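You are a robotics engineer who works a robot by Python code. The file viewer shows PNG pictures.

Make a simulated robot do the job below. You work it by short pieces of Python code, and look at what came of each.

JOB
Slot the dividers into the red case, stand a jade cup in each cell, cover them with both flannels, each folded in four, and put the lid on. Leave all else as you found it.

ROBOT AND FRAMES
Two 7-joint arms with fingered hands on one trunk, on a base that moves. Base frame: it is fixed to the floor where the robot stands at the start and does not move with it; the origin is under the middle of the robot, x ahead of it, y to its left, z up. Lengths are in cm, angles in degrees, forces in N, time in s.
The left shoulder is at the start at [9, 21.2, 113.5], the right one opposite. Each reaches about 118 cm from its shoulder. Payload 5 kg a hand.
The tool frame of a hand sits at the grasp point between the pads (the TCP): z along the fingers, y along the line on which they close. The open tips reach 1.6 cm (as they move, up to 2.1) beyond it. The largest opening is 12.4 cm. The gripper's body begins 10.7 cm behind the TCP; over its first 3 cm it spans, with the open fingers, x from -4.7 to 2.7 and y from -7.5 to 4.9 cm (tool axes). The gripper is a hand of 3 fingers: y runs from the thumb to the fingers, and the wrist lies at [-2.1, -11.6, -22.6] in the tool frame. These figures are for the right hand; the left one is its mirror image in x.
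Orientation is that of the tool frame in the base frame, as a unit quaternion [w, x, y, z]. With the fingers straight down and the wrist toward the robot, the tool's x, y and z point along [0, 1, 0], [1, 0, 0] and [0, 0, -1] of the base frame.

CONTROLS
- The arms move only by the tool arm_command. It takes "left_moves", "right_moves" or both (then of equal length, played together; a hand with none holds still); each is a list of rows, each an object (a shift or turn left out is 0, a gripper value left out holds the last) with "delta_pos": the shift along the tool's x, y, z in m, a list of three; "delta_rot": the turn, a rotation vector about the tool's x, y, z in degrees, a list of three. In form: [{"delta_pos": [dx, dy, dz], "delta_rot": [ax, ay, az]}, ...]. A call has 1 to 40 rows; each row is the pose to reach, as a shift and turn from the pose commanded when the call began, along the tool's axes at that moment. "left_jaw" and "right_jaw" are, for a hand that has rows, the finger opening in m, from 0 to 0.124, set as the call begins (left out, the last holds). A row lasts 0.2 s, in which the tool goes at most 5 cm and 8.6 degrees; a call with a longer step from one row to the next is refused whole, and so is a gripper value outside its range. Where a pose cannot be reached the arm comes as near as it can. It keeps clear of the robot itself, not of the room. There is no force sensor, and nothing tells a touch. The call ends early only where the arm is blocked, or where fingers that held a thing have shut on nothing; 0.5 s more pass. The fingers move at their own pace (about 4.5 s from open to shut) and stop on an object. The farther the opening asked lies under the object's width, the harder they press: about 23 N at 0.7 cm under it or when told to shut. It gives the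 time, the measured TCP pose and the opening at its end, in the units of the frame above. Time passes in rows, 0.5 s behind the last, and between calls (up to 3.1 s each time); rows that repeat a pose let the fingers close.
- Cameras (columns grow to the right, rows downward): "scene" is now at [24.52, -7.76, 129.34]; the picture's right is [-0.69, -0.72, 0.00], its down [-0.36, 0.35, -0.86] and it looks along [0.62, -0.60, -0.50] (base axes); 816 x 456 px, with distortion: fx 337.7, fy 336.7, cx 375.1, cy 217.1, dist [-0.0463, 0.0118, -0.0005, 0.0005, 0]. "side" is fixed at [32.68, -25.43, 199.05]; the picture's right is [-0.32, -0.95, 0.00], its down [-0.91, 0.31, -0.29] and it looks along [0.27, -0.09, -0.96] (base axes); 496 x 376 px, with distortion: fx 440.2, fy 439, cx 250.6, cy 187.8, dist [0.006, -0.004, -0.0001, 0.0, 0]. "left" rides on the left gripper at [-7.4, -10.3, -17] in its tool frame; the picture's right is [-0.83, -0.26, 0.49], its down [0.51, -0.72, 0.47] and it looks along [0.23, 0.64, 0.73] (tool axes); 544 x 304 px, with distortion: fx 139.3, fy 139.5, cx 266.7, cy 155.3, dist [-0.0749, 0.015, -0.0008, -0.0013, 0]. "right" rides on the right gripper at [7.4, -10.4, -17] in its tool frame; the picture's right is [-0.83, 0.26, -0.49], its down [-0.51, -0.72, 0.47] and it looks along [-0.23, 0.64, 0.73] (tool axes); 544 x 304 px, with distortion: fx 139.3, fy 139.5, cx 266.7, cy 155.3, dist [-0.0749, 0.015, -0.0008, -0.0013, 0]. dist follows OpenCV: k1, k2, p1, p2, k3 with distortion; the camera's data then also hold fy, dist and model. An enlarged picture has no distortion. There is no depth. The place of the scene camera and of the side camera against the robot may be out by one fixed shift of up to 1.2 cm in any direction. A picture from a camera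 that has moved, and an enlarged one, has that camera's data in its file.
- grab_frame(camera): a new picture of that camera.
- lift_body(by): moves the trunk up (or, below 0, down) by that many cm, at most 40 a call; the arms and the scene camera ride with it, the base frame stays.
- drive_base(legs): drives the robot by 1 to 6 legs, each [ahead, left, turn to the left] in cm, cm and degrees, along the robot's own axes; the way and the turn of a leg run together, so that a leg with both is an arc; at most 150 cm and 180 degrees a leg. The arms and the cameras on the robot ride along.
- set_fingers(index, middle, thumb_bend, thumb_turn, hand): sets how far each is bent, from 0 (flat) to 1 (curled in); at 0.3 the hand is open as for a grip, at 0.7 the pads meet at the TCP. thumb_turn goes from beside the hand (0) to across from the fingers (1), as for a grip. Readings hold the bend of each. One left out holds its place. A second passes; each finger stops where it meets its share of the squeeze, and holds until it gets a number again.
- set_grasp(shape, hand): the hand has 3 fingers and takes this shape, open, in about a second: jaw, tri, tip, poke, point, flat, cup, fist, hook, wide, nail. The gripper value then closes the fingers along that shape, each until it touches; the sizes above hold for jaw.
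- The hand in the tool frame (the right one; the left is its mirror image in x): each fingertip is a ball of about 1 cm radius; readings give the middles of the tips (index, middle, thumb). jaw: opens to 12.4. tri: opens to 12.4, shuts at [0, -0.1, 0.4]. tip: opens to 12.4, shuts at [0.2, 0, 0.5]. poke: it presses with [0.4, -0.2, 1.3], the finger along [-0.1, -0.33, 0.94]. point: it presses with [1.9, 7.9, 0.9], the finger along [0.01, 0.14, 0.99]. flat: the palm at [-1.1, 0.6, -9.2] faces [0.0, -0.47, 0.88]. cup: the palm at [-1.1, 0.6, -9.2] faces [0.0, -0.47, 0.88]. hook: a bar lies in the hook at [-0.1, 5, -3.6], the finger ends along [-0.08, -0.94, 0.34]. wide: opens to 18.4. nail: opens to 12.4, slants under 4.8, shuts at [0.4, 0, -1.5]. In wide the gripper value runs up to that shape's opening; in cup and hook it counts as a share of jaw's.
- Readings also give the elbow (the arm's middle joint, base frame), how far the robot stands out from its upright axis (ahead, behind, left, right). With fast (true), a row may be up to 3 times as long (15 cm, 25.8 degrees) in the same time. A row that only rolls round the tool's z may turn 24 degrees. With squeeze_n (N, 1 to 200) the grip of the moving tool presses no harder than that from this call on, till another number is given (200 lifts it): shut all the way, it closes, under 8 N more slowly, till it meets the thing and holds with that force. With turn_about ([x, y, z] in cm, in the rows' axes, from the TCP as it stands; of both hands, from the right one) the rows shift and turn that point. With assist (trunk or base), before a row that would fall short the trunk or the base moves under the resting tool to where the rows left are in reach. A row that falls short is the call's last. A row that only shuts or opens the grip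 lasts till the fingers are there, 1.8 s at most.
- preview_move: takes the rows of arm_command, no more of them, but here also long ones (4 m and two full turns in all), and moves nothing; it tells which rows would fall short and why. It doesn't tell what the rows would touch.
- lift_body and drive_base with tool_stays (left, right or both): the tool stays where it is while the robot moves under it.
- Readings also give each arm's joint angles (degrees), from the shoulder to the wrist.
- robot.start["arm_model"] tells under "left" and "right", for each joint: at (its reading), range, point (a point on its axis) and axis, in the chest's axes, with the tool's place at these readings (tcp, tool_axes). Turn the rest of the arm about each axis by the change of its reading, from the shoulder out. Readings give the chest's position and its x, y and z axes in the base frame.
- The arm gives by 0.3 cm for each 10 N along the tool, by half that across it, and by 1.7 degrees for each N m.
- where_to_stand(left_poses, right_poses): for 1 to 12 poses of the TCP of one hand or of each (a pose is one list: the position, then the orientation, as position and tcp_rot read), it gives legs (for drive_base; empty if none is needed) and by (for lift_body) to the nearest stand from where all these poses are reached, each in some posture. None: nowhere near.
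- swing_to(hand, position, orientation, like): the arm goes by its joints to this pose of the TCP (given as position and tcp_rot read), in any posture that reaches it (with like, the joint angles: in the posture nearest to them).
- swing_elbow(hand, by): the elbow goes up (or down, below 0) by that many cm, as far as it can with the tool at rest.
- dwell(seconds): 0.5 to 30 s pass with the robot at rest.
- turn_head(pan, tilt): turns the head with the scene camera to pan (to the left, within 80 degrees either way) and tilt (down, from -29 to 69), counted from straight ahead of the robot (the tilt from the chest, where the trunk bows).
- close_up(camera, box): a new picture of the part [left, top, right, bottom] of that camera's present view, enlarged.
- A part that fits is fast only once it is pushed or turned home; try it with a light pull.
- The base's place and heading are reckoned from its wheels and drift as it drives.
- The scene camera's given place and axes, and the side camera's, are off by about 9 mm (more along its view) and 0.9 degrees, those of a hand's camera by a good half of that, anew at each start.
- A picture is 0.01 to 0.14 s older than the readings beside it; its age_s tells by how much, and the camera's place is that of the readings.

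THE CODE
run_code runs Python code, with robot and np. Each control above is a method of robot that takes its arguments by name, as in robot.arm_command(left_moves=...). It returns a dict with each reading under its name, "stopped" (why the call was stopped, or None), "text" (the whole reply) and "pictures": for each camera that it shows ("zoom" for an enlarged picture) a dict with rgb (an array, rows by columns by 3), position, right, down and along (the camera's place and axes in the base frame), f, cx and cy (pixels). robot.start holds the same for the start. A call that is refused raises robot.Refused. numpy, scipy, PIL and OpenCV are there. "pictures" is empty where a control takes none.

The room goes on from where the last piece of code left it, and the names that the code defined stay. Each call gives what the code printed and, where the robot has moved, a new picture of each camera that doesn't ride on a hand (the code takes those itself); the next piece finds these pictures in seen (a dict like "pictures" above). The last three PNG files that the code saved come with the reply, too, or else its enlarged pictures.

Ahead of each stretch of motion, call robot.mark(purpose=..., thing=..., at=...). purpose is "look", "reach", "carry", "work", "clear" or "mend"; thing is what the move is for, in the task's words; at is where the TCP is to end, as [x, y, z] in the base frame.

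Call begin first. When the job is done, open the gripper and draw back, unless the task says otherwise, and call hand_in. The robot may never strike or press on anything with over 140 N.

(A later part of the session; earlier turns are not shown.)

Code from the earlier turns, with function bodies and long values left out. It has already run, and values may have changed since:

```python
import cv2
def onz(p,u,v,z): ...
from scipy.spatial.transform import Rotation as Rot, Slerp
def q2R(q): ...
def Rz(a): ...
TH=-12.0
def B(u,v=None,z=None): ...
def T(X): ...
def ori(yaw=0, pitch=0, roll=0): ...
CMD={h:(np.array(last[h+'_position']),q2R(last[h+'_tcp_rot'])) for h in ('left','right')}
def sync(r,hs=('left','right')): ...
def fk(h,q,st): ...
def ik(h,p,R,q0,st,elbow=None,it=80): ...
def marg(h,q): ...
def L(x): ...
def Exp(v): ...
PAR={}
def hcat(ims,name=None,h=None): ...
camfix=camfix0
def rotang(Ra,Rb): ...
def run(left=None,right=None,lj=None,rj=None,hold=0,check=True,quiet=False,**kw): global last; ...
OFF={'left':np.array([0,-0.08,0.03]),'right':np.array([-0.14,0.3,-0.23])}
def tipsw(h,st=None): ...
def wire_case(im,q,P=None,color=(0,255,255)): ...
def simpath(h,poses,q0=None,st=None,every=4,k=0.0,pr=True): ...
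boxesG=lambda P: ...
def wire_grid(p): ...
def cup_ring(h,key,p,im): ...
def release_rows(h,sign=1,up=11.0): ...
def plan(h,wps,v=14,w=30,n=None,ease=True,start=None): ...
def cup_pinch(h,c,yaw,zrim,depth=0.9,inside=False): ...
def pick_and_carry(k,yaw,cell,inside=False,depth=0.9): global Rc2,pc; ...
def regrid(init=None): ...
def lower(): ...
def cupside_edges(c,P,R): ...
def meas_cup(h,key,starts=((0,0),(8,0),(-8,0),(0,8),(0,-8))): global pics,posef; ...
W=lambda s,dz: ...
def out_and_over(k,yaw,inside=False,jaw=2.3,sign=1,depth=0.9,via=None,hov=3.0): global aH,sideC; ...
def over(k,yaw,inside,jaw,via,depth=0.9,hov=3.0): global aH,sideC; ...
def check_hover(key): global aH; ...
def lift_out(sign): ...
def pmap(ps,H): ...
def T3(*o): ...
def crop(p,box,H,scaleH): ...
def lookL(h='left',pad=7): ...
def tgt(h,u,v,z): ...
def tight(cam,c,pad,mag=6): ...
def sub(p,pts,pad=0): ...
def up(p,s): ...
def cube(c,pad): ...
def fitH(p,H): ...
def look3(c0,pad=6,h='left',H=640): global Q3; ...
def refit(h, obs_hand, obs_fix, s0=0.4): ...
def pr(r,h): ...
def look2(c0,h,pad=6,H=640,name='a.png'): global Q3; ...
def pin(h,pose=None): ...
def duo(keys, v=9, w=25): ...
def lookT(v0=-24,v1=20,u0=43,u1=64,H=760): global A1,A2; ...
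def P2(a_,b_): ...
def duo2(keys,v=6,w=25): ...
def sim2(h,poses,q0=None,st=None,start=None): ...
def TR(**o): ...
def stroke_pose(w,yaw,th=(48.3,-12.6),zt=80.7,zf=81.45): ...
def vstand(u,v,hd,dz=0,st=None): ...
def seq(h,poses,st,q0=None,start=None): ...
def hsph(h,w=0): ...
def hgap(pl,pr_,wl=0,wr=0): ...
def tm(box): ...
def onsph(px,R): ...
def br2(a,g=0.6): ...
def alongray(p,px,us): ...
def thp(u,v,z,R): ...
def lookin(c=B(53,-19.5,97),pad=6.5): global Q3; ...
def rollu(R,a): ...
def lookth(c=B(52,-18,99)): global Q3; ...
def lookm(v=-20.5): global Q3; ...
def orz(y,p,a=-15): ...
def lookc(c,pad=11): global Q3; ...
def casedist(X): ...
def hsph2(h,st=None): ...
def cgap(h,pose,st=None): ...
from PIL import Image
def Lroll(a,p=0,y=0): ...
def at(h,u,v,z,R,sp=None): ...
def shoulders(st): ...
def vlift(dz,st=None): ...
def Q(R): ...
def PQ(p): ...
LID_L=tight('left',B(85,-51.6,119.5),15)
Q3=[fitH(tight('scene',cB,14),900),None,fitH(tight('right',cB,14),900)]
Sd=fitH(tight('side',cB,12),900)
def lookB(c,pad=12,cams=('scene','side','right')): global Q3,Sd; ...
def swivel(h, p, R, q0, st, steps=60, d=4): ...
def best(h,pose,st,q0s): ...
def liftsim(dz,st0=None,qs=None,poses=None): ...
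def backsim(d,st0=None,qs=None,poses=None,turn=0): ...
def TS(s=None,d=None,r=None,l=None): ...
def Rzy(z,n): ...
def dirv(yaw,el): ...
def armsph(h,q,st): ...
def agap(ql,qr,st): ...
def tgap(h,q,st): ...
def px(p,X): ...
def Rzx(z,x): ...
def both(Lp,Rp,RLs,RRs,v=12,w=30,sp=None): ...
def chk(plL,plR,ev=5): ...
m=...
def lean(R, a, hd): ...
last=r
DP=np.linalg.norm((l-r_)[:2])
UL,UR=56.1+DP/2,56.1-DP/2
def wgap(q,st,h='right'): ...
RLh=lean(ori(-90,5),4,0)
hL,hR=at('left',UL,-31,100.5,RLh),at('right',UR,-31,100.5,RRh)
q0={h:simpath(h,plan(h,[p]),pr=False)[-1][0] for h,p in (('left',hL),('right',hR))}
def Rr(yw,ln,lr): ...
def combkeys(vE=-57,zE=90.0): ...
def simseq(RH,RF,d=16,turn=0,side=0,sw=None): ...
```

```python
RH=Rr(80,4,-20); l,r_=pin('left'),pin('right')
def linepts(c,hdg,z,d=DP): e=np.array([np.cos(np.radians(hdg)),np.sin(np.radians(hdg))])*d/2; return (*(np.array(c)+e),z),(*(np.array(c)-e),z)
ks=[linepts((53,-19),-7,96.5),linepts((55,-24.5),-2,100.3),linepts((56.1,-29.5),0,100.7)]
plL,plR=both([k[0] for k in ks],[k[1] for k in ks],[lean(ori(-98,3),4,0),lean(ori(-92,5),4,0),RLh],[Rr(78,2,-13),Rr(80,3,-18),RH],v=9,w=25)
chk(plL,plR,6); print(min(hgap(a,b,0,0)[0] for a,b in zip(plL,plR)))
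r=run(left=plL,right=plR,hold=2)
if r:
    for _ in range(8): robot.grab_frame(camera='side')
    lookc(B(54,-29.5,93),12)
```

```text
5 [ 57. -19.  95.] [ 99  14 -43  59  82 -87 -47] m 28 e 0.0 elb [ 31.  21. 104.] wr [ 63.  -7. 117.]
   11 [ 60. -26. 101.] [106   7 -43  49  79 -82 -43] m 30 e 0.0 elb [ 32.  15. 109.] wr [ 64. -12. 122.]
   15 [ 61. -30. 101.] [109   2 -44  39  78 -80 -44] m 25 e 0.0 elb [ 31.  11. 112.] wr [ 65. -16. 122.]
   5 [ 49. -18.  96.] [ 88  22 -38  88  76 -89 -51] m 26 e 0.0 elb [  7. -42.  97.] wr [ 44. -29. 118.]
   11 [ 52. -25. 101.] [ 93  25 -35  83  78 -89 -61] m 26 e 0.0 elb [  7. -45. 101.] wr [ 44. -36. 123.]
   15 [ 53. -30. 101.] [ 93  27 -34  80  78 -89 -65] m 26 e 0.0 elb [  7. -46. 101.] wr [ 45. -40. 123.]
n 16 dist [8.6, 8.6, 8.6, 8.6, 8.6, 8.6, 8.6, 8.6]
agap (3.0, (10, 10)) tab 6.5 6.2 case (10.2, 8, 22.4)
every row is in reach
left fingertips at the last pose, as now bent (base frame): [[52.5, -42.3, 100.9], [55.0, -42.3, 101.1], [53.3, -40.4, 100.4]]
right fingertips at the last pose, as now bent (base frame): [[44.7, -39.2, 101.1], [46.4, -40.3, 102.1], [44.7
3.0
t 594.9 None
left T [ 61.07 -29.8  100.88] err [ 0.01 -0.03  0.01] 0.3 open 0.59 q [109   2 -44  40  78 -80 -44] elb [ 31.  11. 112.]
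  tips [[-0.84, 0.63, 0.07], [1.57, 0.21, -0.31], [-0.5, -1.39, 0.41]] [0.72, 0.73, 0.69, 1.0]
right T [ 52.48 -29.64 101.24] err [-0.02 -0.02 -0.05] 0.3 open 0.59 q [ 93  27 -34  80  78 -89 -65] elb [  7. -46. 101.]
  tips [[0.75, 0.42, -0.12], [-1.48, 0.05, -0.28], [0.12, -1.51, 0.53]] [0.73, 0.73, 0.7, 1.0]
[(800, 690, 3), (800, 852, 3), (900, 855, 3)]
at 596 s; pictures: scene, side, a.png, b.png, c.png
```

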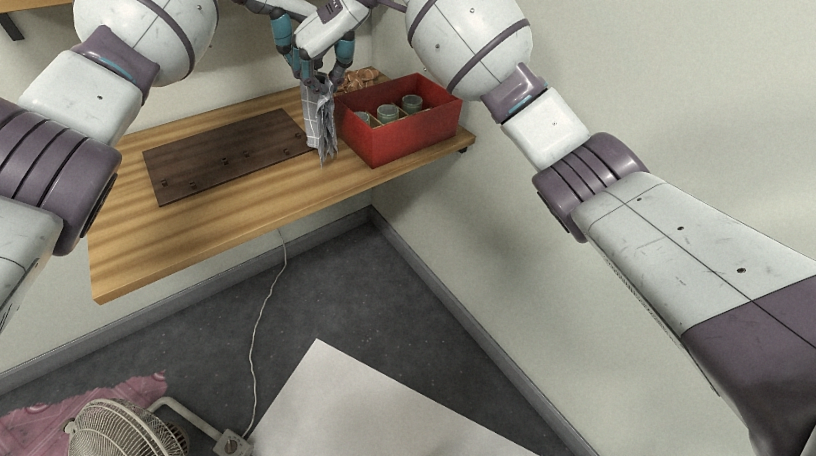

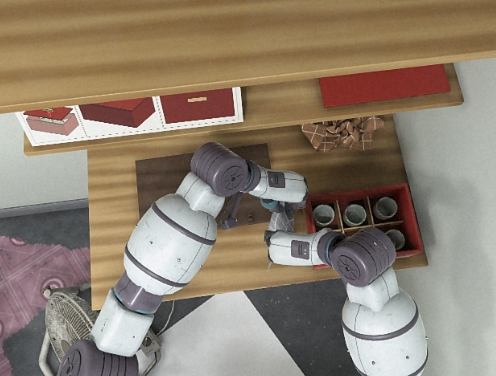

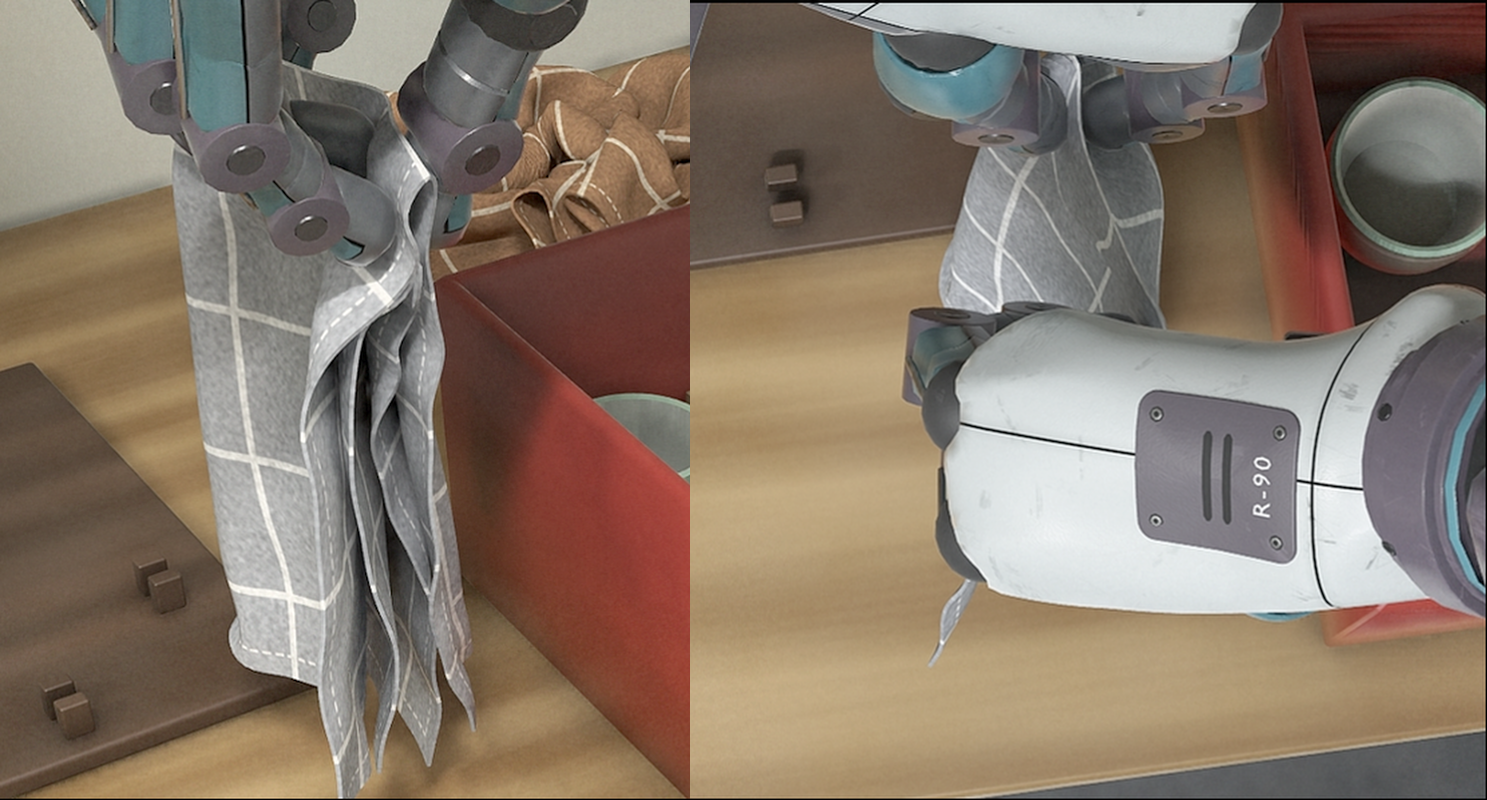

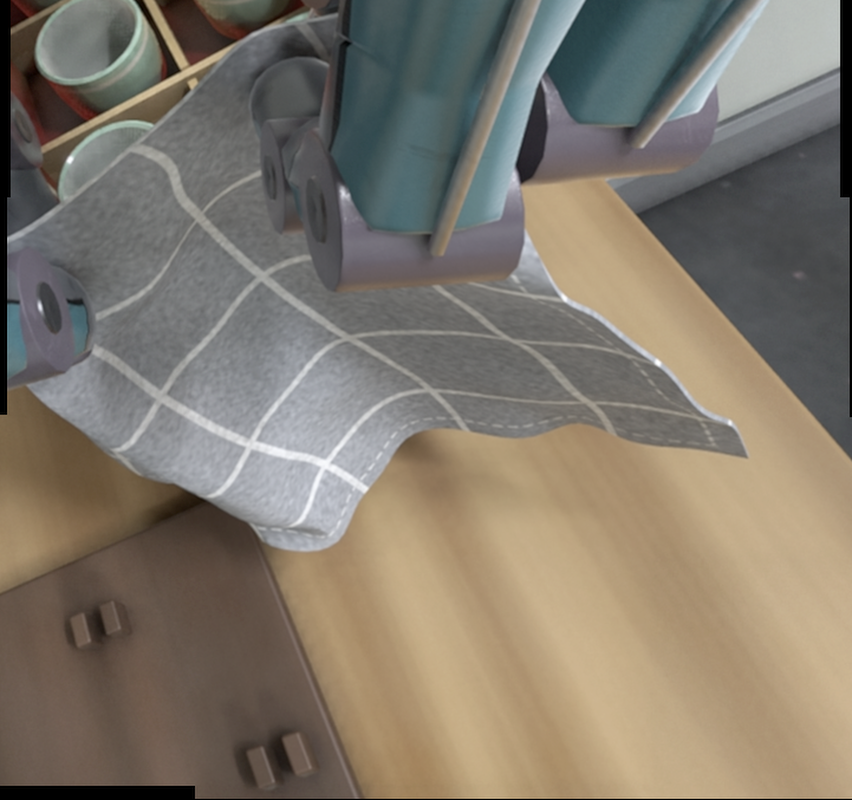

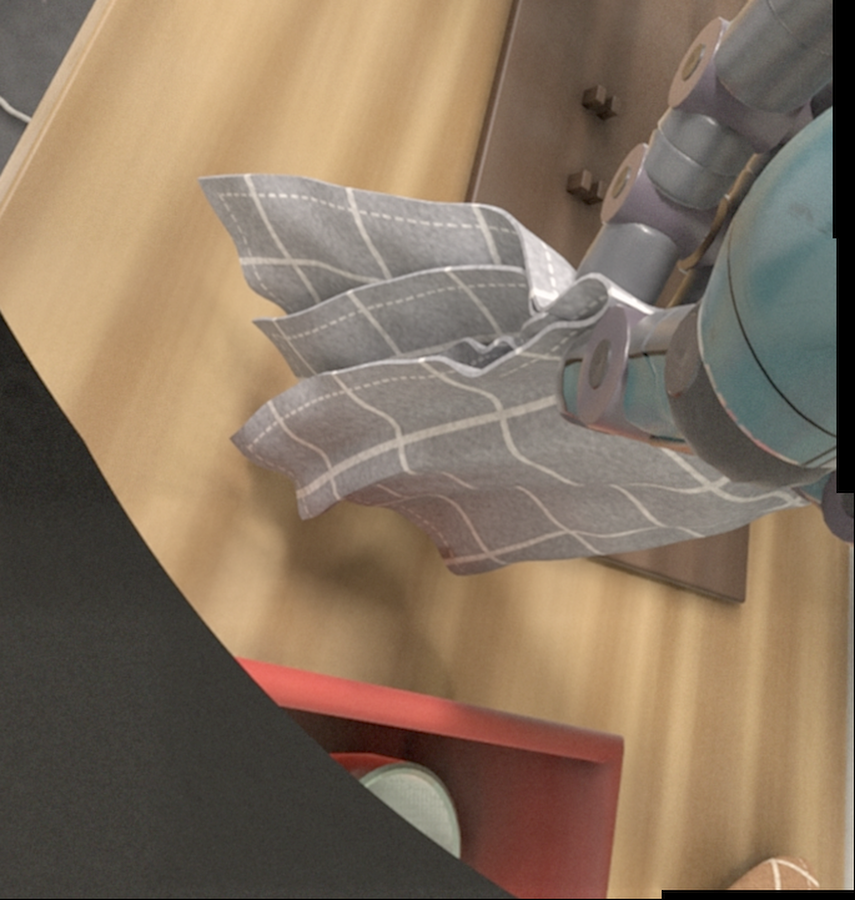

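```python
print('outerL',TR(l=(747,457),r=(200,178)))
print('innerL',TR(s=(378,772),r=(254,321)))
print('R a',TR(s=(430,765),r=(232,438)),TR(s=(473,730),r=(232,438)),TR(s=(473,730),r=(303,518)))
print('foldL',TR(s=(232,640),l=(300,548)))
print('foldR', [alongray(camfix(Q3[2]),(455,573),[58,60,62])])
print(pin('left'),pin('right'))
```

```text
outerL (array([ 47.6, -24.4,  85.7]), [0.13, 0.13])
innerL (array([ 51.6, -27.5,  84.5]), [0.11, 0.11])
R a (array([ 53.8, -30.4,  82. ]), [0.4, 0.4]) (array([ 52.5, -31. ,  84. ]), [0.1, 0.1]) (array([ 57. , -32.7,  81. ]), [0.57, 0.57])
foldL (array([ 59.5, -26.6,  84.8]), [0.04, 0.04])
foldR [[array([ 58. , -33.8,  89.4]), array([ 60. , -33.5,  87. ]), array([ 62. , -33.1,  84.6])]]
[ 60.42 -29.5  100.7 ] [ 51.78 -29.5  100.7 ]
at 596 s; pictures: none, as the robot has not moved
```

```python
simseq(RH,Rr(80,24,-20),10,-24,0)
c0={h:CMD[h] for h in CMD}
r=robot.drive_base(legs=[[10,0,-24]],tool_stays='both'); last=r; print(r['stopped'],r['t'],r['robot x, y, heading'],[k for k in r if 'short' in k])
for h in ('left','right'): print(h,T(np.array(r[h+'_position'])-c0[h][0]),rotang(c0[h][1],q2R(r[h+'_tcp_rot'])),np.round(r[h+'_joint angles']),T(r[h+'_elbow']).round())
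sync(r); print(pin('left'),pin('right'))
```

```text
(array([  0.8,  13.1, 118.8]), array([-26.7, -19. , 118.8])) R [ 97.  13. -50.  66.  67. -83. -84.] [  2. -54. 102.] wall 3.0 L q4 58.0 3.6
None 600.3 [-18.38, 6.14, -52.9] []
left [-0.49 -0.49 -0.02] 0.3900741011927804 [ 86.  45. -30.  90.  81. -82. -20.] [ 45.  17. 101.]
right [-0.44 -0.38 -0.08] 0.6571648334563275 [ 96.   3. -46.  81.  76. -89. -63.] [  7. -48. 101.]
[ 59.93 -29.99 100.68] [ 51.34 -29.88 100.62]
at 600 s; pictures: scene, side
```

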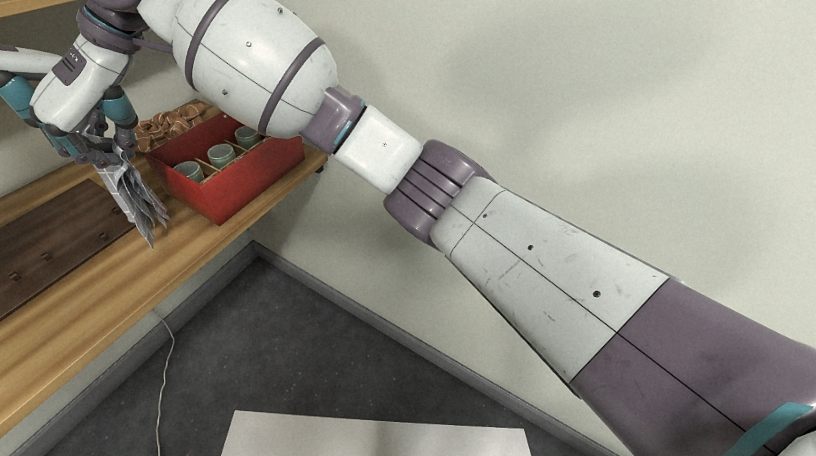

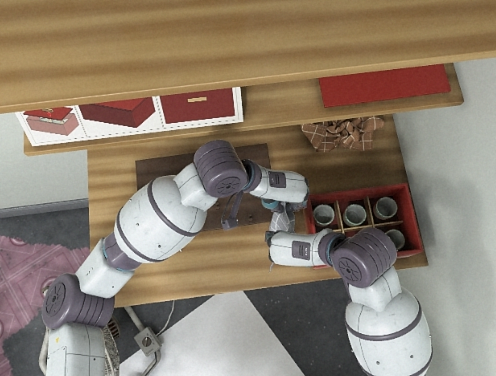

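```python
ps=fitH(tight('scene',B(56,-48,88),15),1000); pr2=fitH(tight('right',B(57,-38,90),9),900)
im=br2(ps['rgb'],.8).copy(); wire_case(im,camfix(ps)); Image.fromarray(im).save('a.png')
im=br2(pr2['rgb'],.8).copy(); wire_case(im,camfix(pr2)); Image.fromarray(im).save('b.png')
print(ps.get('stand'),ps.get('view'),ps['rgb'].shape,[k for k in PAR])
for nm,X in [('FLtop',B(47.09,-36.655,90.98)),('BLtop',B(65.07,-36.655,90.98)),('FLbot',B(47.09,-36.655,80.4)),('FRbot',B(47.09,-63.06,80.4))]: print(nm,px(ps,X),px(pr2,X))
```

```text
None v534 (1000, 994, 3) ['m_scene', 'sh_scene', 'm_side', 'm_left', 'm_right', 'standA', 'standB', 'vA', 'vC', 'vB', 'vC0', 'hL1', 'hR0', 'z0', 'ztray', 'hdiv', 'tdiv', 'hcup', 'rcup', 'long', 'Ll', 's1', 's2', 'Ls', 'notch', 'c1', 'c2', 'c3', 'c4', 'c5', 'c6', 'case', 'cdim', 'tNR', 'vA1', 'tile', 'lid', 'ldim', 'shNR', 'standC', 'vD', 'hR1', 'hL2', 'cham', 'rb', 'rin', 'hl1', 'v2', 'hr3', 'c2b', 'hl5', 'hr6', 'hl7', 'hr8', 'hl9', 'hr10', 'hr11', 'v12', 'hr13', 'hr14', 'gL', 'v15', 'hl17', 'hr18', 'v19', 'hr21', 'v22', 'hr24', 'longC', 'hr26', 'hr28', 'v29', 'hl30', 'hr31', 'v32', 'g2', 'hl33', 'hr34', 'v35', 'hr37', 'v38', 'hr40', 'v41', 'g2n', 's2W', 'hr43', 'v44', 'hr46', 'v47', 'v49', 'v51', 'hr53', 'hr54', 'v55', 'hr57', 'v58', 'hr60', 'v61', 'hl63', 's1W', 'hr64', 'hl65', 'v66', 'hr67', 'v68', 'hr70', 'v71', 'hr73', 'v74', 'hr76', 'v77', 'k2', 'hl79', 'v80', 'hl82', 'hr83', 'hl84', 'v85', 'hr86', 'k4', 'hr88', 'v89', 'v90', 'hr92', 'v93', 'hr94', 'k1', 'v96', 'hr98', 'v99', 'v100', 'hr102', 'v103', 'v104', 'hr106', 'hr107', 'v108', 'hr109', 'v110', 'k3', 'hr112', 'v113', 'v114', 'hr116', 'v117', 'hl118', 'k6', 'hr120', 'hl121', 'hr122', 'v123', 'hr125', 'v126', 'hl127', 'k5', 'hr129', 'v130', 'v132', 'v133', 'hl134', 'hr135', 'standE',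 'v138', 'hr139', 'v140', 'v141', 'hl143', 'v144', 'v146', 'hl148', 'v149', 'hl151', 'v152', 'hl154', 'v155', 'hr157', 'v158', 'hl160', 'v161', 'hl163', 'v164', 'hl166', 'v167', 'hl169', 'v170', 'hl172', 'v173', 'hl175', 'v176', 'hl178', 'v179', 'hl181', 'v182', 'hl184', 'v185', 'hl187', 'v188', 'hl190', 'v191', 'v193', 'hr195', 'v196', 'hl197', 'hr198', 'v199', 'v201', 'v203', 'v205', 'v207', 'hr209', 'v210', 'hr211', 'v212', 'hr213', 'v214', 'hr215', 'v216', 'hr217', 'v218', 'hr219', 'v220', 'hr221', 'v222', 'hr223', 'v224', 'hr225', 'v226', 'hr227', 'v228', 'v230', 'hl231', 'hr232', 'v233', 'v235', 'hl237', 'hr238', 'v239', 'v240', 'hl241', 'hr242', 'v243', 'v245', 'v246', 'v247', 'v248', 'v249', 'v251', 'v253', 'hl254', 'v255', 'hr256', 'v257', 'hr258', 'v259', 'hr260', 'v261', 'hl262', 'hr263', 'v264', 'hl265', 'hr266', 'v267', 'hl268', 'hr269', 'v270', 'hl271', 'hr272', 'v273', 'v275', 'hl276', 'hr277', 'v278', 'hl279', 'hr280', 'v281', 'hl282', 'v283', 'hl284', 'hr285', 'v286', 'hl287', 'hr288', 'v289', 'hr290', 'v291', 'hr293', 'v294', 'hr296', 'v297', 'v299', 'v301', 'v303', 'hr305', 'v306', 'hr308', 'hl310', 'hr311', 'v312', 'hl313', 'hr314', 'hl316', 'hr317', 'hl319', 'hr320', 'v321', 'hl322', 'hr323', 'v324', 'hl325', 'hr326', 'v328', 'hl329', 'hr330', 'v331', 'hr333', 'hl334', 'v335', 'hl336', 'hr337', 'v338', 'hl339', 'hr340', 'v341', 'hl342', 'hr343', 'v344', 'v345', 'v347', 'hl348', 'hr349', 'v350', 'hr352', 'v353', 'hl354', 'hr355', 'hr356', 'v357', 'hl358', 'hr359', 'v360', 'hl361', 'hr362', 'v363', 'hl364', 'hr365', 'v366', 'hr368', 'v369', 'hr371', 'v372', 'hr374', 'v375', 'hr377', 'v378', 'hr380', 'v381', 'hr383', 'v384', 'hr386', 'v387', 'hr389', 'v390', 'hr392', 'v393', 'hl394', 'hr395', 'v397', 'hl398', 'hr399', 'v402', 'hl403', 'hr404', 'v406', 'hl407',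 'hr408', 'v410', 'hl411', 'hr412', 'v415', 'hl416', 'hr417', 'v419', 'hl420', 'hr421', 'v423', 'hl424', 'hr425', 'v427', 'hl428', 'hr429', 'v431', 'hl432', 'hr433', 'v435', 'hl436', 'hr437', 'v439', 'hl440', 'hr441', 'v443', 'hl444', 'hr445', 'v447', 'hl448', 'hr449', 'v451', 'hl452', 'hr453', 'v455', 'hl456', 'hr457', 'hl459', 'v460', 'hl461', 'v462', 'hr463', 'v465', 'hl466', 'v467', 'hr469', 'hl470', 'hr471', 'v472', 'v473', 'hr475', 'v476', 'hr478', 'hr479', 'v480', 'hr482', 'v483', 'hr485', 'v486', 'hr488', 'v489', 'v491', 'hl492', 'hr493', 'v494', 'v496', 'hl498', 'hr499', 'v500', 'v501', 'v502', 'hl504', 'hr505', 'v506', 'hl508', 'hr509', 'v510', 'hl512', 'hr513', 'v514', 'hl515', 'hr516', 'v518', 'hl519', 'hr520', 'v522', 'hl523', 'hr524', 'v526', 'hl527', 'hr528', 'v530', 'hl531', 'hr532', 'v534', 'hr535']
FLtop [282. 877.] [ 40. 258.]
BLtop [-226.  594.] [669. 390.]
FLbot [ 453. 1208.] [-157.  235.]
FRbot [1184.  629.] [-1194.  2556.]
at 601 s; pictures: a.png, b.png
```

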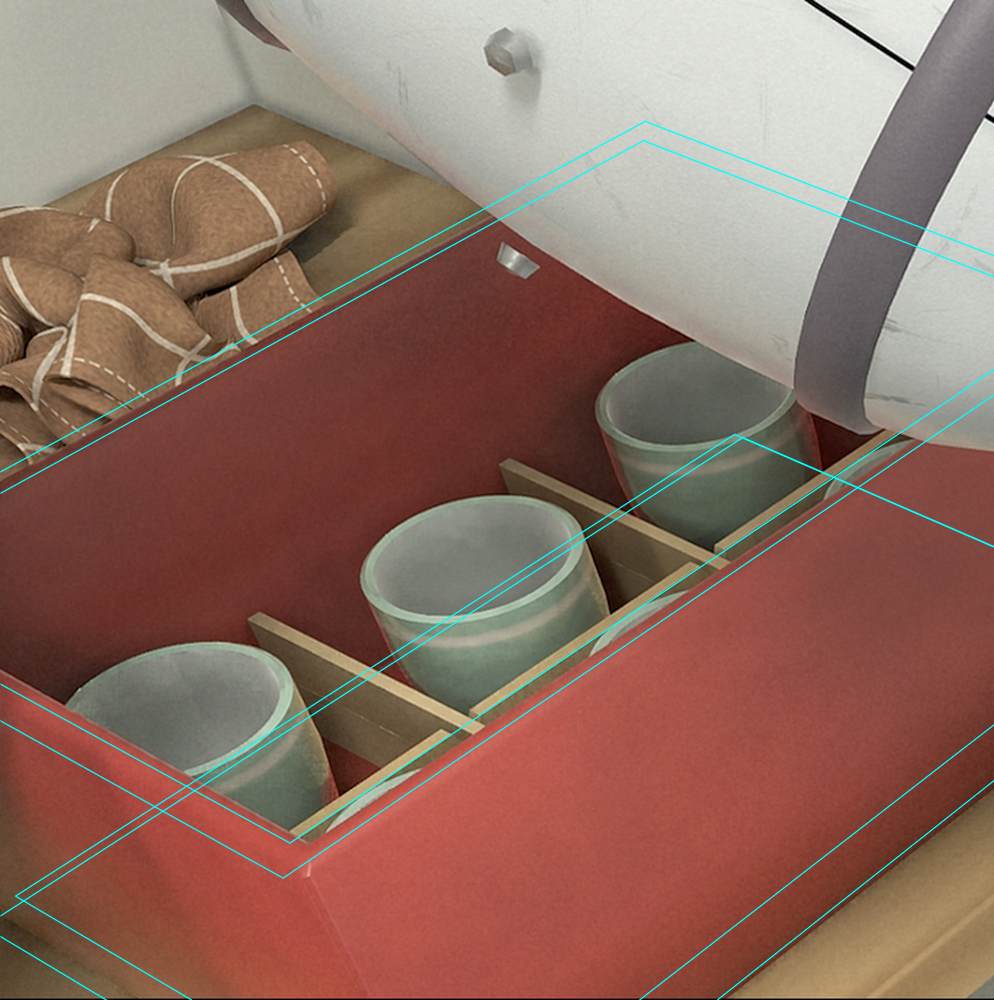

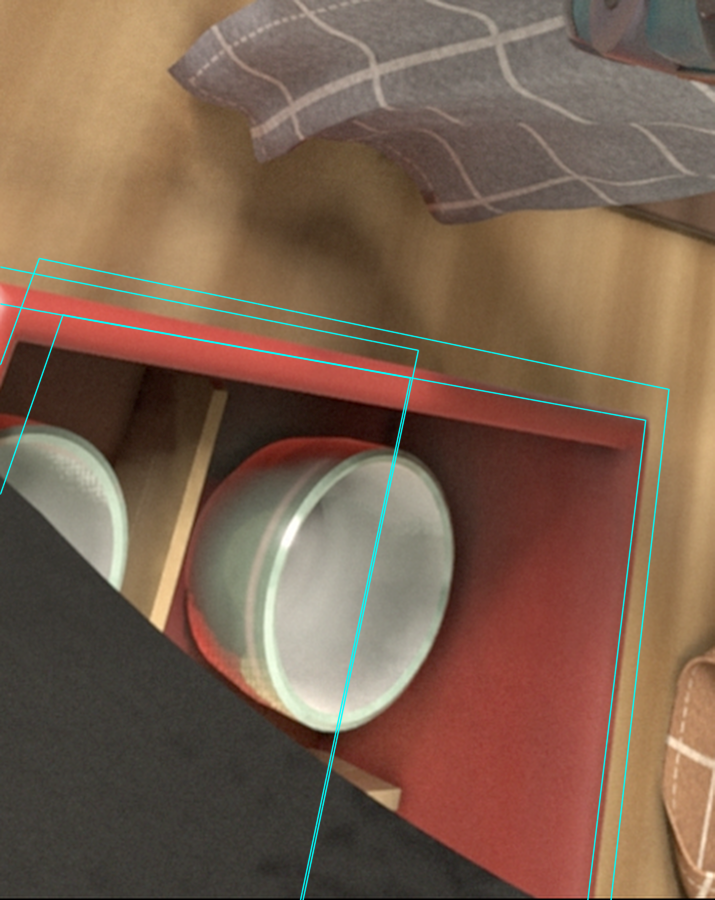

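```python
ps=fitH(tight('scene',B(47.1,-36.7,89),4),700); ps2=fitH(tight('scene',B(65,-36.7,90),4),700); ps3=fitH(tight('scene',B(47.1,-63,82),4),700)
ims=[]
for p in (ps,ps2,ps3):
    im=br2(p['rgb'],.7).copy(); wire_case(im,camfix(p)); ims.append(im[:,:640])
hcat(ims,'a.png'); print([i.shape for i in ims])
for nm,X in [('FLtop',B(47.09,-36.655,90.98)),('BLtop',B(65.07,-36.655,90.98)),('FRbot',B(47.09,-63.06,80.4))]: print(nm,px(ps,X),px(ps2,X),px(ps3,X))
print('right cam BL outer',T(onz(camfix(pr2),648,418,90.98)).round(2),'inner FL',T(onz(camfix(pr2),17,341,90.98)).round(2))
```

```text
[(700, 640, 3), (700, 640, 3), (700, 640, 3)]
FLtop [298. 197.] [1588. 1004.] [-2366.  1266.]
BLtop [-1016.  -535.] [295. 283.] [-3933.   393.]
FRbot [2628. -444.] [3881.  373.] [413. 502.]
right cam BL outer [ 64.36 -37.38  90.98] inner FL [ 47.22 -37.96  90.98]
at 601 s; pictures: a.png
```

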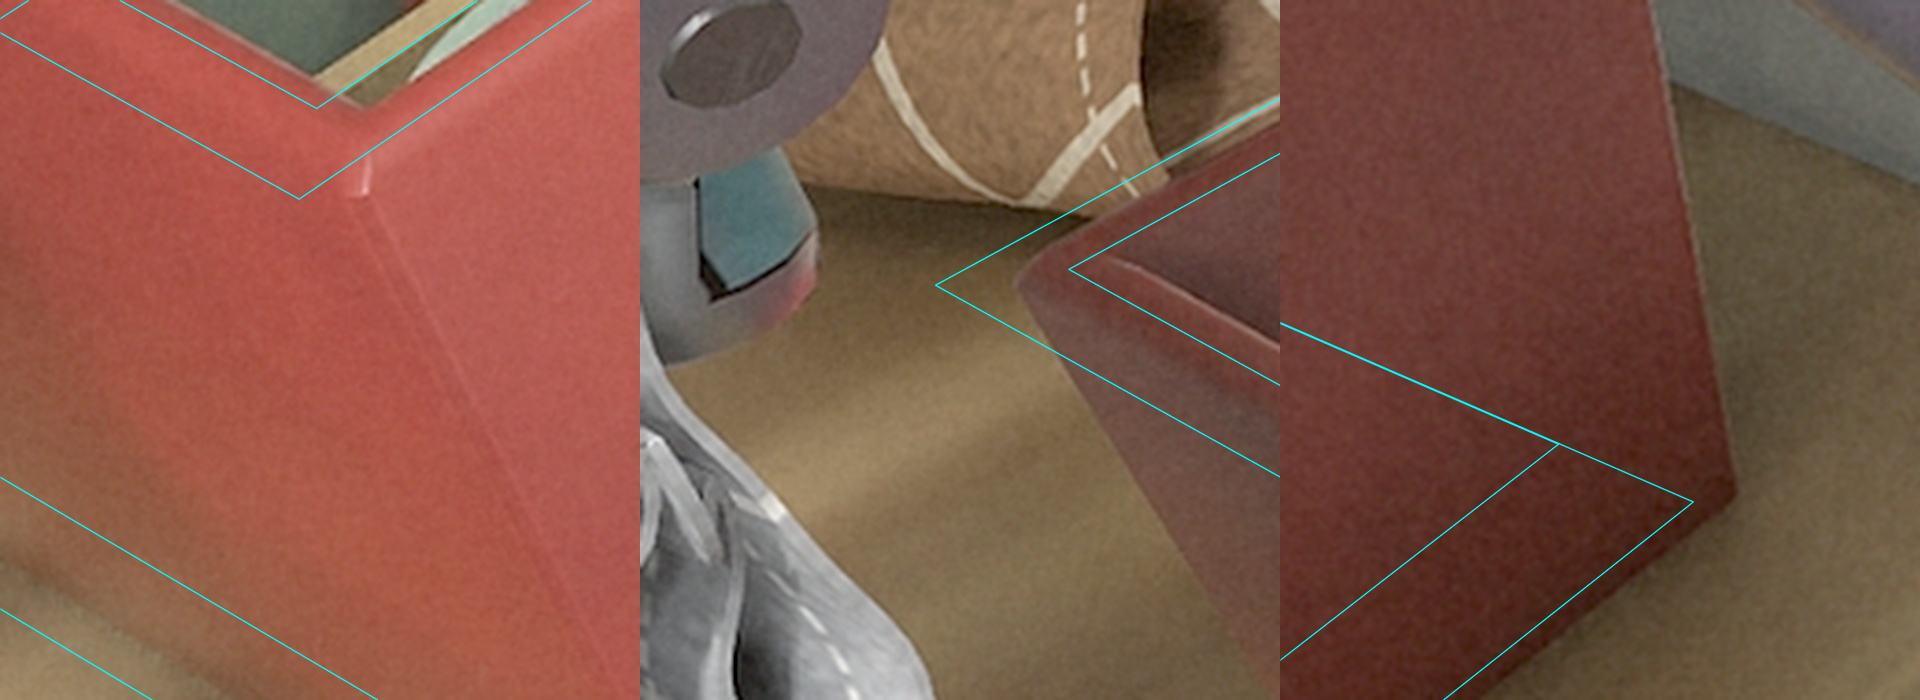

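```python
E=[T(onz(camfix(ps),365,110,90.98))-[47.88,-37.445,90.98],T(onz(camfix(ps2),472,258,90.98))-[64.28,-37.445,90.98],T(onz(camfix(ps3),458,497,80.4))-[47.09,-63.06,80.4]]
print(np.round(E,2))
if 'camfix0' not in globals(): camfix0=camfix; DRIFT=np.zeros(3)
def camfix(p,P=None):
    q=camfix0(p,P)
    if p['cam']!='side': q['position']=q['position']+p.get('drift',DRIFT)
    return q
def adddrift(du,dv):
    global DRIFT
    d=B(du,dv,0); DRIFT=DRIFT+d
    for h in OFF: OFF[h]=OFF[h]+d
    print('drift',T(DRIFT).round(2))
LID_L['drift']=np.zeros(3)
m=-np.mean(E,axis=0); adddrift(m[0],m[1]); print(pin('left'),pin('right'))
Sd=fitH(tight('side',B(56,-30,101),8),800); im=br2(Sd['rgb'],.7).copy()
for h in ('left','right'):
    for X in tipsw(h): cv2.circle(im,tuple(int(x) for x in px(Sd,X)),int(1.0*Sd['f']/100),(0,255,255),1)
ps=fitH(tight('scene',B(56,-30,101),7),800); im2=br2(ps['rgb'],.7).copy()
for h in ('left','right'):
    for X in tipsw(h): cv2.circle(im2,tuple(int(x) for x in px(ps,X)),int(1.0*ps['f']/np.linalg.norm(X-ps['position'])),(0,255,255),1)
hcat([im,im2],'a.png')
```

```text
[[-0.37 -0.2  -0.  ]
 [-0.21 -0.3  -0.  ]
 [-0.31 -0.29 -0.  ]]
Traceback (most recent call last):
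  File "code324", line 14, in <module>
    m=-np.mean(E,axis=0); adddrift(m[0],m[1]); print(pin('left'),pin('right'))
                          ~~~~~~~~^^^^^^^^^^^
  File "code324", line 10, in adddrift
    d=B(du,dv,0); DRIFT=DRIFT+d
                        ^^^^^
NameError: name 'DRIFT' is not defined
at 601 s; pictures: none, as the robot has not moved
```

```python
DRIFT=np.zeros(3)
def camfix(p,P=None):
    P=P or PAR; cam=p['cam']
    R=np.array([p['right'],p['down'],p['along']]).T; U,_,V=np.linalg.svd(R); R=U@V; o=np.array(p['position'],float)
    m=P['m_'+cam]; o=o+R@m[3:]; R=R@Exp(m[:3])
    if cam=='scene': o=o+P['sh_scene']
    v=p.get('view')
    if v and v in P:
        d=P[v]; c=p.get('piv',o); E=Exp(d[:3]); o=c+E@(o-c)+d[3:]; R=E@R
    s=p.get('stand')
    if s: d=P[s]; E=Rz(d[2]); o=E@o+np.r_[d[:2],0]; R=E@R
    if cam!='side': o=o+p.get('drift',DRIFT)
    q=dict(p); q.update(position=o,right=R[:,0],down=R[:,1],along=R[:,2]); return q
adddrift(0.35,0.3); print(pin('left'),pin('right'),PAR['v534'])
Sd=fitH(tight('side',B(56,-30,101),8),800); im=br2(Sd['rgb'],.7).copy()
for h in ('left','right'):
    for X in tipsw(h): cv2.circle(im,tuple(int(x) for x in px(Sd,X)),int(1.0*Sd['f']/100),(0,255,255),1)
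ps=fitH(tight('scene',B(56,-30,101),7),800); im2=br2(ps['rgb'],.7).copy()
for h in ('left','right'):
    for X in tipsw(h): cv2.circle(im2,tuple(int(x) for x in px(ps,X)),int(1.0*ps['f']/np.linalg.norm(X-ps['position'])),(0,255,255),1)
hcat([im,im2],'a.png')
```

```text
drift [0.35 0.3  0.  ]
[ 60.28 -29.69 100.68] [ 51.69 -29.58 100.62] [0. 0. 0. 0. 0. 0.]
at 601 s; pictures: a.png
```

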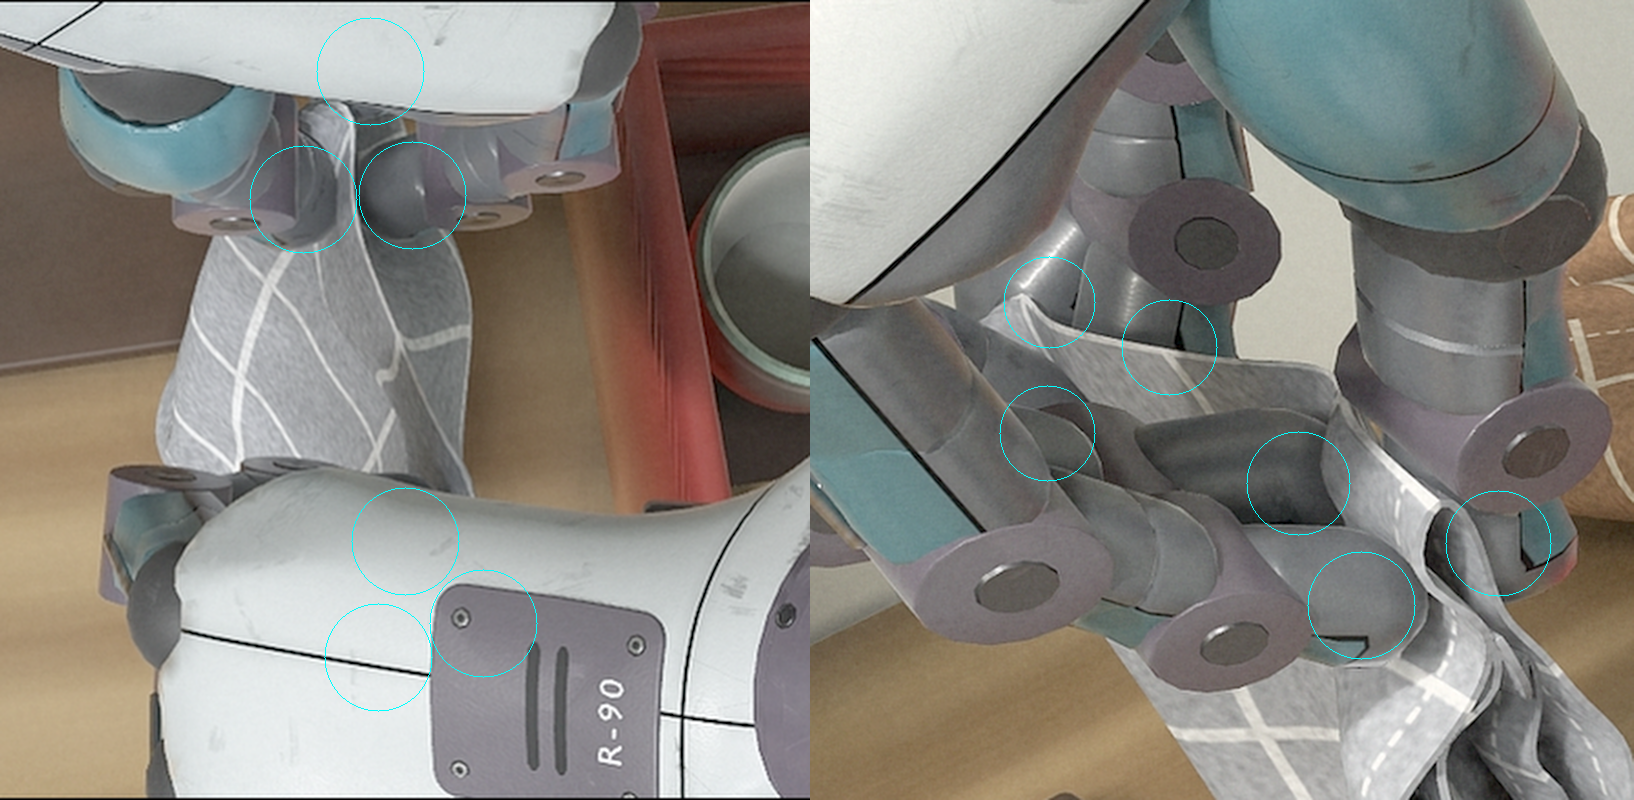

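```python
def comb(vE=-56.4,zE=89.4,uc=(57.2,57.2,56.8,56.35),RF=None,RLf=None):
    RF=Rr(80,22,-20) if RF is None else RF; RLf=lean(ori(-88,8),1,0) if RLf is None else RLf
    K=[(-36.5,98.5),(-44,95.2),(-51.5,92.2),(vE,zE)]; fr=[.2,.5,.85,1]
    SR=Slerp([0,1],Rot.from_matrix([CMD['right'][1],RF])); SL=Slerp([0,1],Rot.from_matrix([CMD['left'][1],RLf]))
    ks=[linepts((u,v),0,z) for u,(v,z) in zip(uc,K)]
    return both([k[0] for k in ks],[k[1] for k in ks],[SL(f).as_matrix() for f in fr],[SR(f).as_matrix() for f in fr],sp=[8,8,7,5],w=25)
plL,plR=comb(); chk(plL,plR,6)
o=simpath('right',plR,pr=False)
print('wall',[wgap(q,last) for q,_ in o][-8:],'caseL',[cgap('left',p)[0] for p in plL][-8:],'caseR',[cgap('right',p)[0] for p in plR][-8:])
```

```text
5 [ 62. -37.  99.] [ 89  38 -34  82  77 -80 -21] m 35 e 0.0 elb [ 45.  12. 101.] wr [ 65. -23. 120.]
   11 [ 62. -45.  95.] [ 91  31 -37  74  72 -74 -23] m 41 e 0.0 elb [ 44.   5. 100.] wr [ 65. -31. 116.]
   17 [ 61. -52.  92.] [ 93  23 -40  65  68 -69 -24] m 46 e 0.0 elb [ 43.  -1. 100.] wr [ 64. -38. 113.]
   23 [ 61. -57.  90.] [ 94  19 -41  58  66 -65 -26] m 42 e 0.0 elb [ 41.  -5. 101.] wr [ 63. -42. 110.]
   24 [ 61. -57.  90.] [ 94  19 -41  58  66 -65 -26] m 42 e 0.0 elb [ 41.  -5. 101.] wr [ 63. -42. 110.]
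   5 [ 53. -36.  99.] [ 97   5 -46  76  75 -88 -69] m 27 e 0.0 elb [  6. -49. 102.] wr [ 45. -45. 122.]
   11 [ 53. -45.  96.] [ 97   8 -47  71  73 -87 -76] m 28 e 0.0 elb [  4. -51. 102.] wr [ 45. -51. 119.]
   17 [ 53. -52.  93.] [ 98  11 -49  67  70 -85 -82] m 30 e 0.0 elb [  2. -53. 102.] wr [ 44. -56. 116.]
   23 [ 52. -57.  90.] [ 97  12 -49  64  68 -83 -86] m 32 e 0.0 elb [  1. -53. 102.] wr [ 44. -59. 114.]
   24 [ 52. -57.  90.] [ 97  12 -49  64  68 -83 -86] m 32 e 0.0 elb [  1. -53. 102.] wr [ 44. -59. 114.]
n 25 dist [8.6, 8.6, 8.6, 8.6, 8.6, 8.6, 8.6, 8.6, 8.6, 8.6, 8.6, 8.6, 8.6]
agap (3.4, (8, 10)) tab 7.0 7.4 case (1.8, 9, 3.3)
every row is in reach
left fingertips at the last pose, as now bent (base frame): [[46.8, -68.8, 89.6], [49.2, -68.8, 89.9], [47.5, -67.0, 89.0]]
right fingertips at the last pose, as now bent (base frame): [[39.1, -65.8, 89.6], [40.8, -66.7, 90.7], [38.8, -67
wall [5.1, 4.6, 4.2, 3.8, 3.3, 2.9, 2.6, 2.6] caseL [1.0, 0.7, 0.5, 0.5, 0.5, 0.6, 0.7, 0.7] caseR [3.3, 3.0, 2.7, 2.4, 2.1, 1.9, 1.9, 1.8]
at 601 s; pictures: scene, side
```

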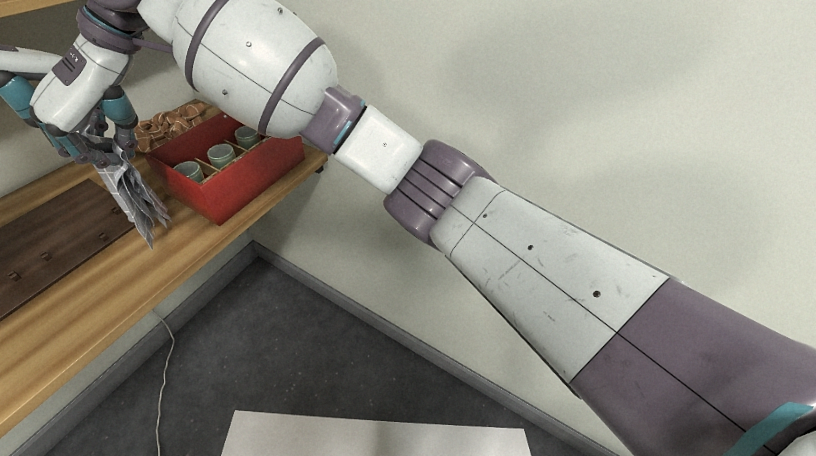

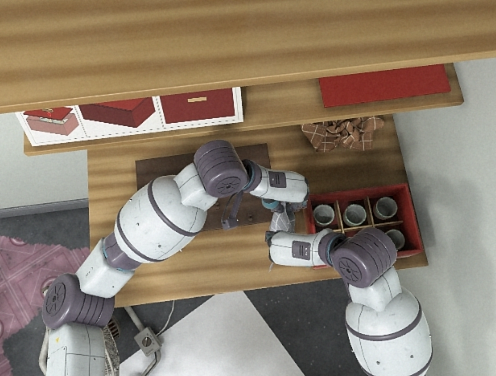

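```python
plL,plR=comb(uc=(57.1,57.0,56.45,56.1),RLf=lean(ori(-88,8),-1,0))
print(min(cgap('left',p)[0] for p in plL),min(cgap('right',p)[0] for p in plR),min(hgap(a,b,0,0)[0] for a,b in zip(plL,plR)))
robot.mark(purpose='carry',thing='grey flannel',at=[float(x) for x in plR[-1][0]])
r=run(left=plL,right=plR)
if r: print(wgap(r['right_joint angles'],r)); lookc(B(56,-49,88),12)
```

```text
0.8 1.6 3.0
t 606.6 None
left T [ 60.66 -56.92  89.61] err [-0.05  0.03 -0.  ] 0.2 open 0.59 q [ 93  19 -40  61  63 -65 -25] elb [ 41.  -5. 100.]
  tips [[-0.84, 0.63, 0.07], [1.57, 0.21, -0.31], [-0.5, -1.39, 0.41]] [0.72, 0.73, 0.69, 1.0]
right T [ 52.21 -56.76  89.82] err [ 0.03  0.01 -0.07] 0.5 open 0.59 q [ 97  12 -48  64  68 -84 -87] elb [  1. -53. 102.]
  tips [[0.75, 0.42, -0.12], [-1.45, 0.09, -0.28], [0.12, -1.51, 0.53]] [0.73, 0.73, 0.7, 1.0]
2.3
[(800, 806, 3), (800, 1521, 3), (900, 959, 3)]
at 607 s; pictures: scene, side, a.png, b.png, c.png
```

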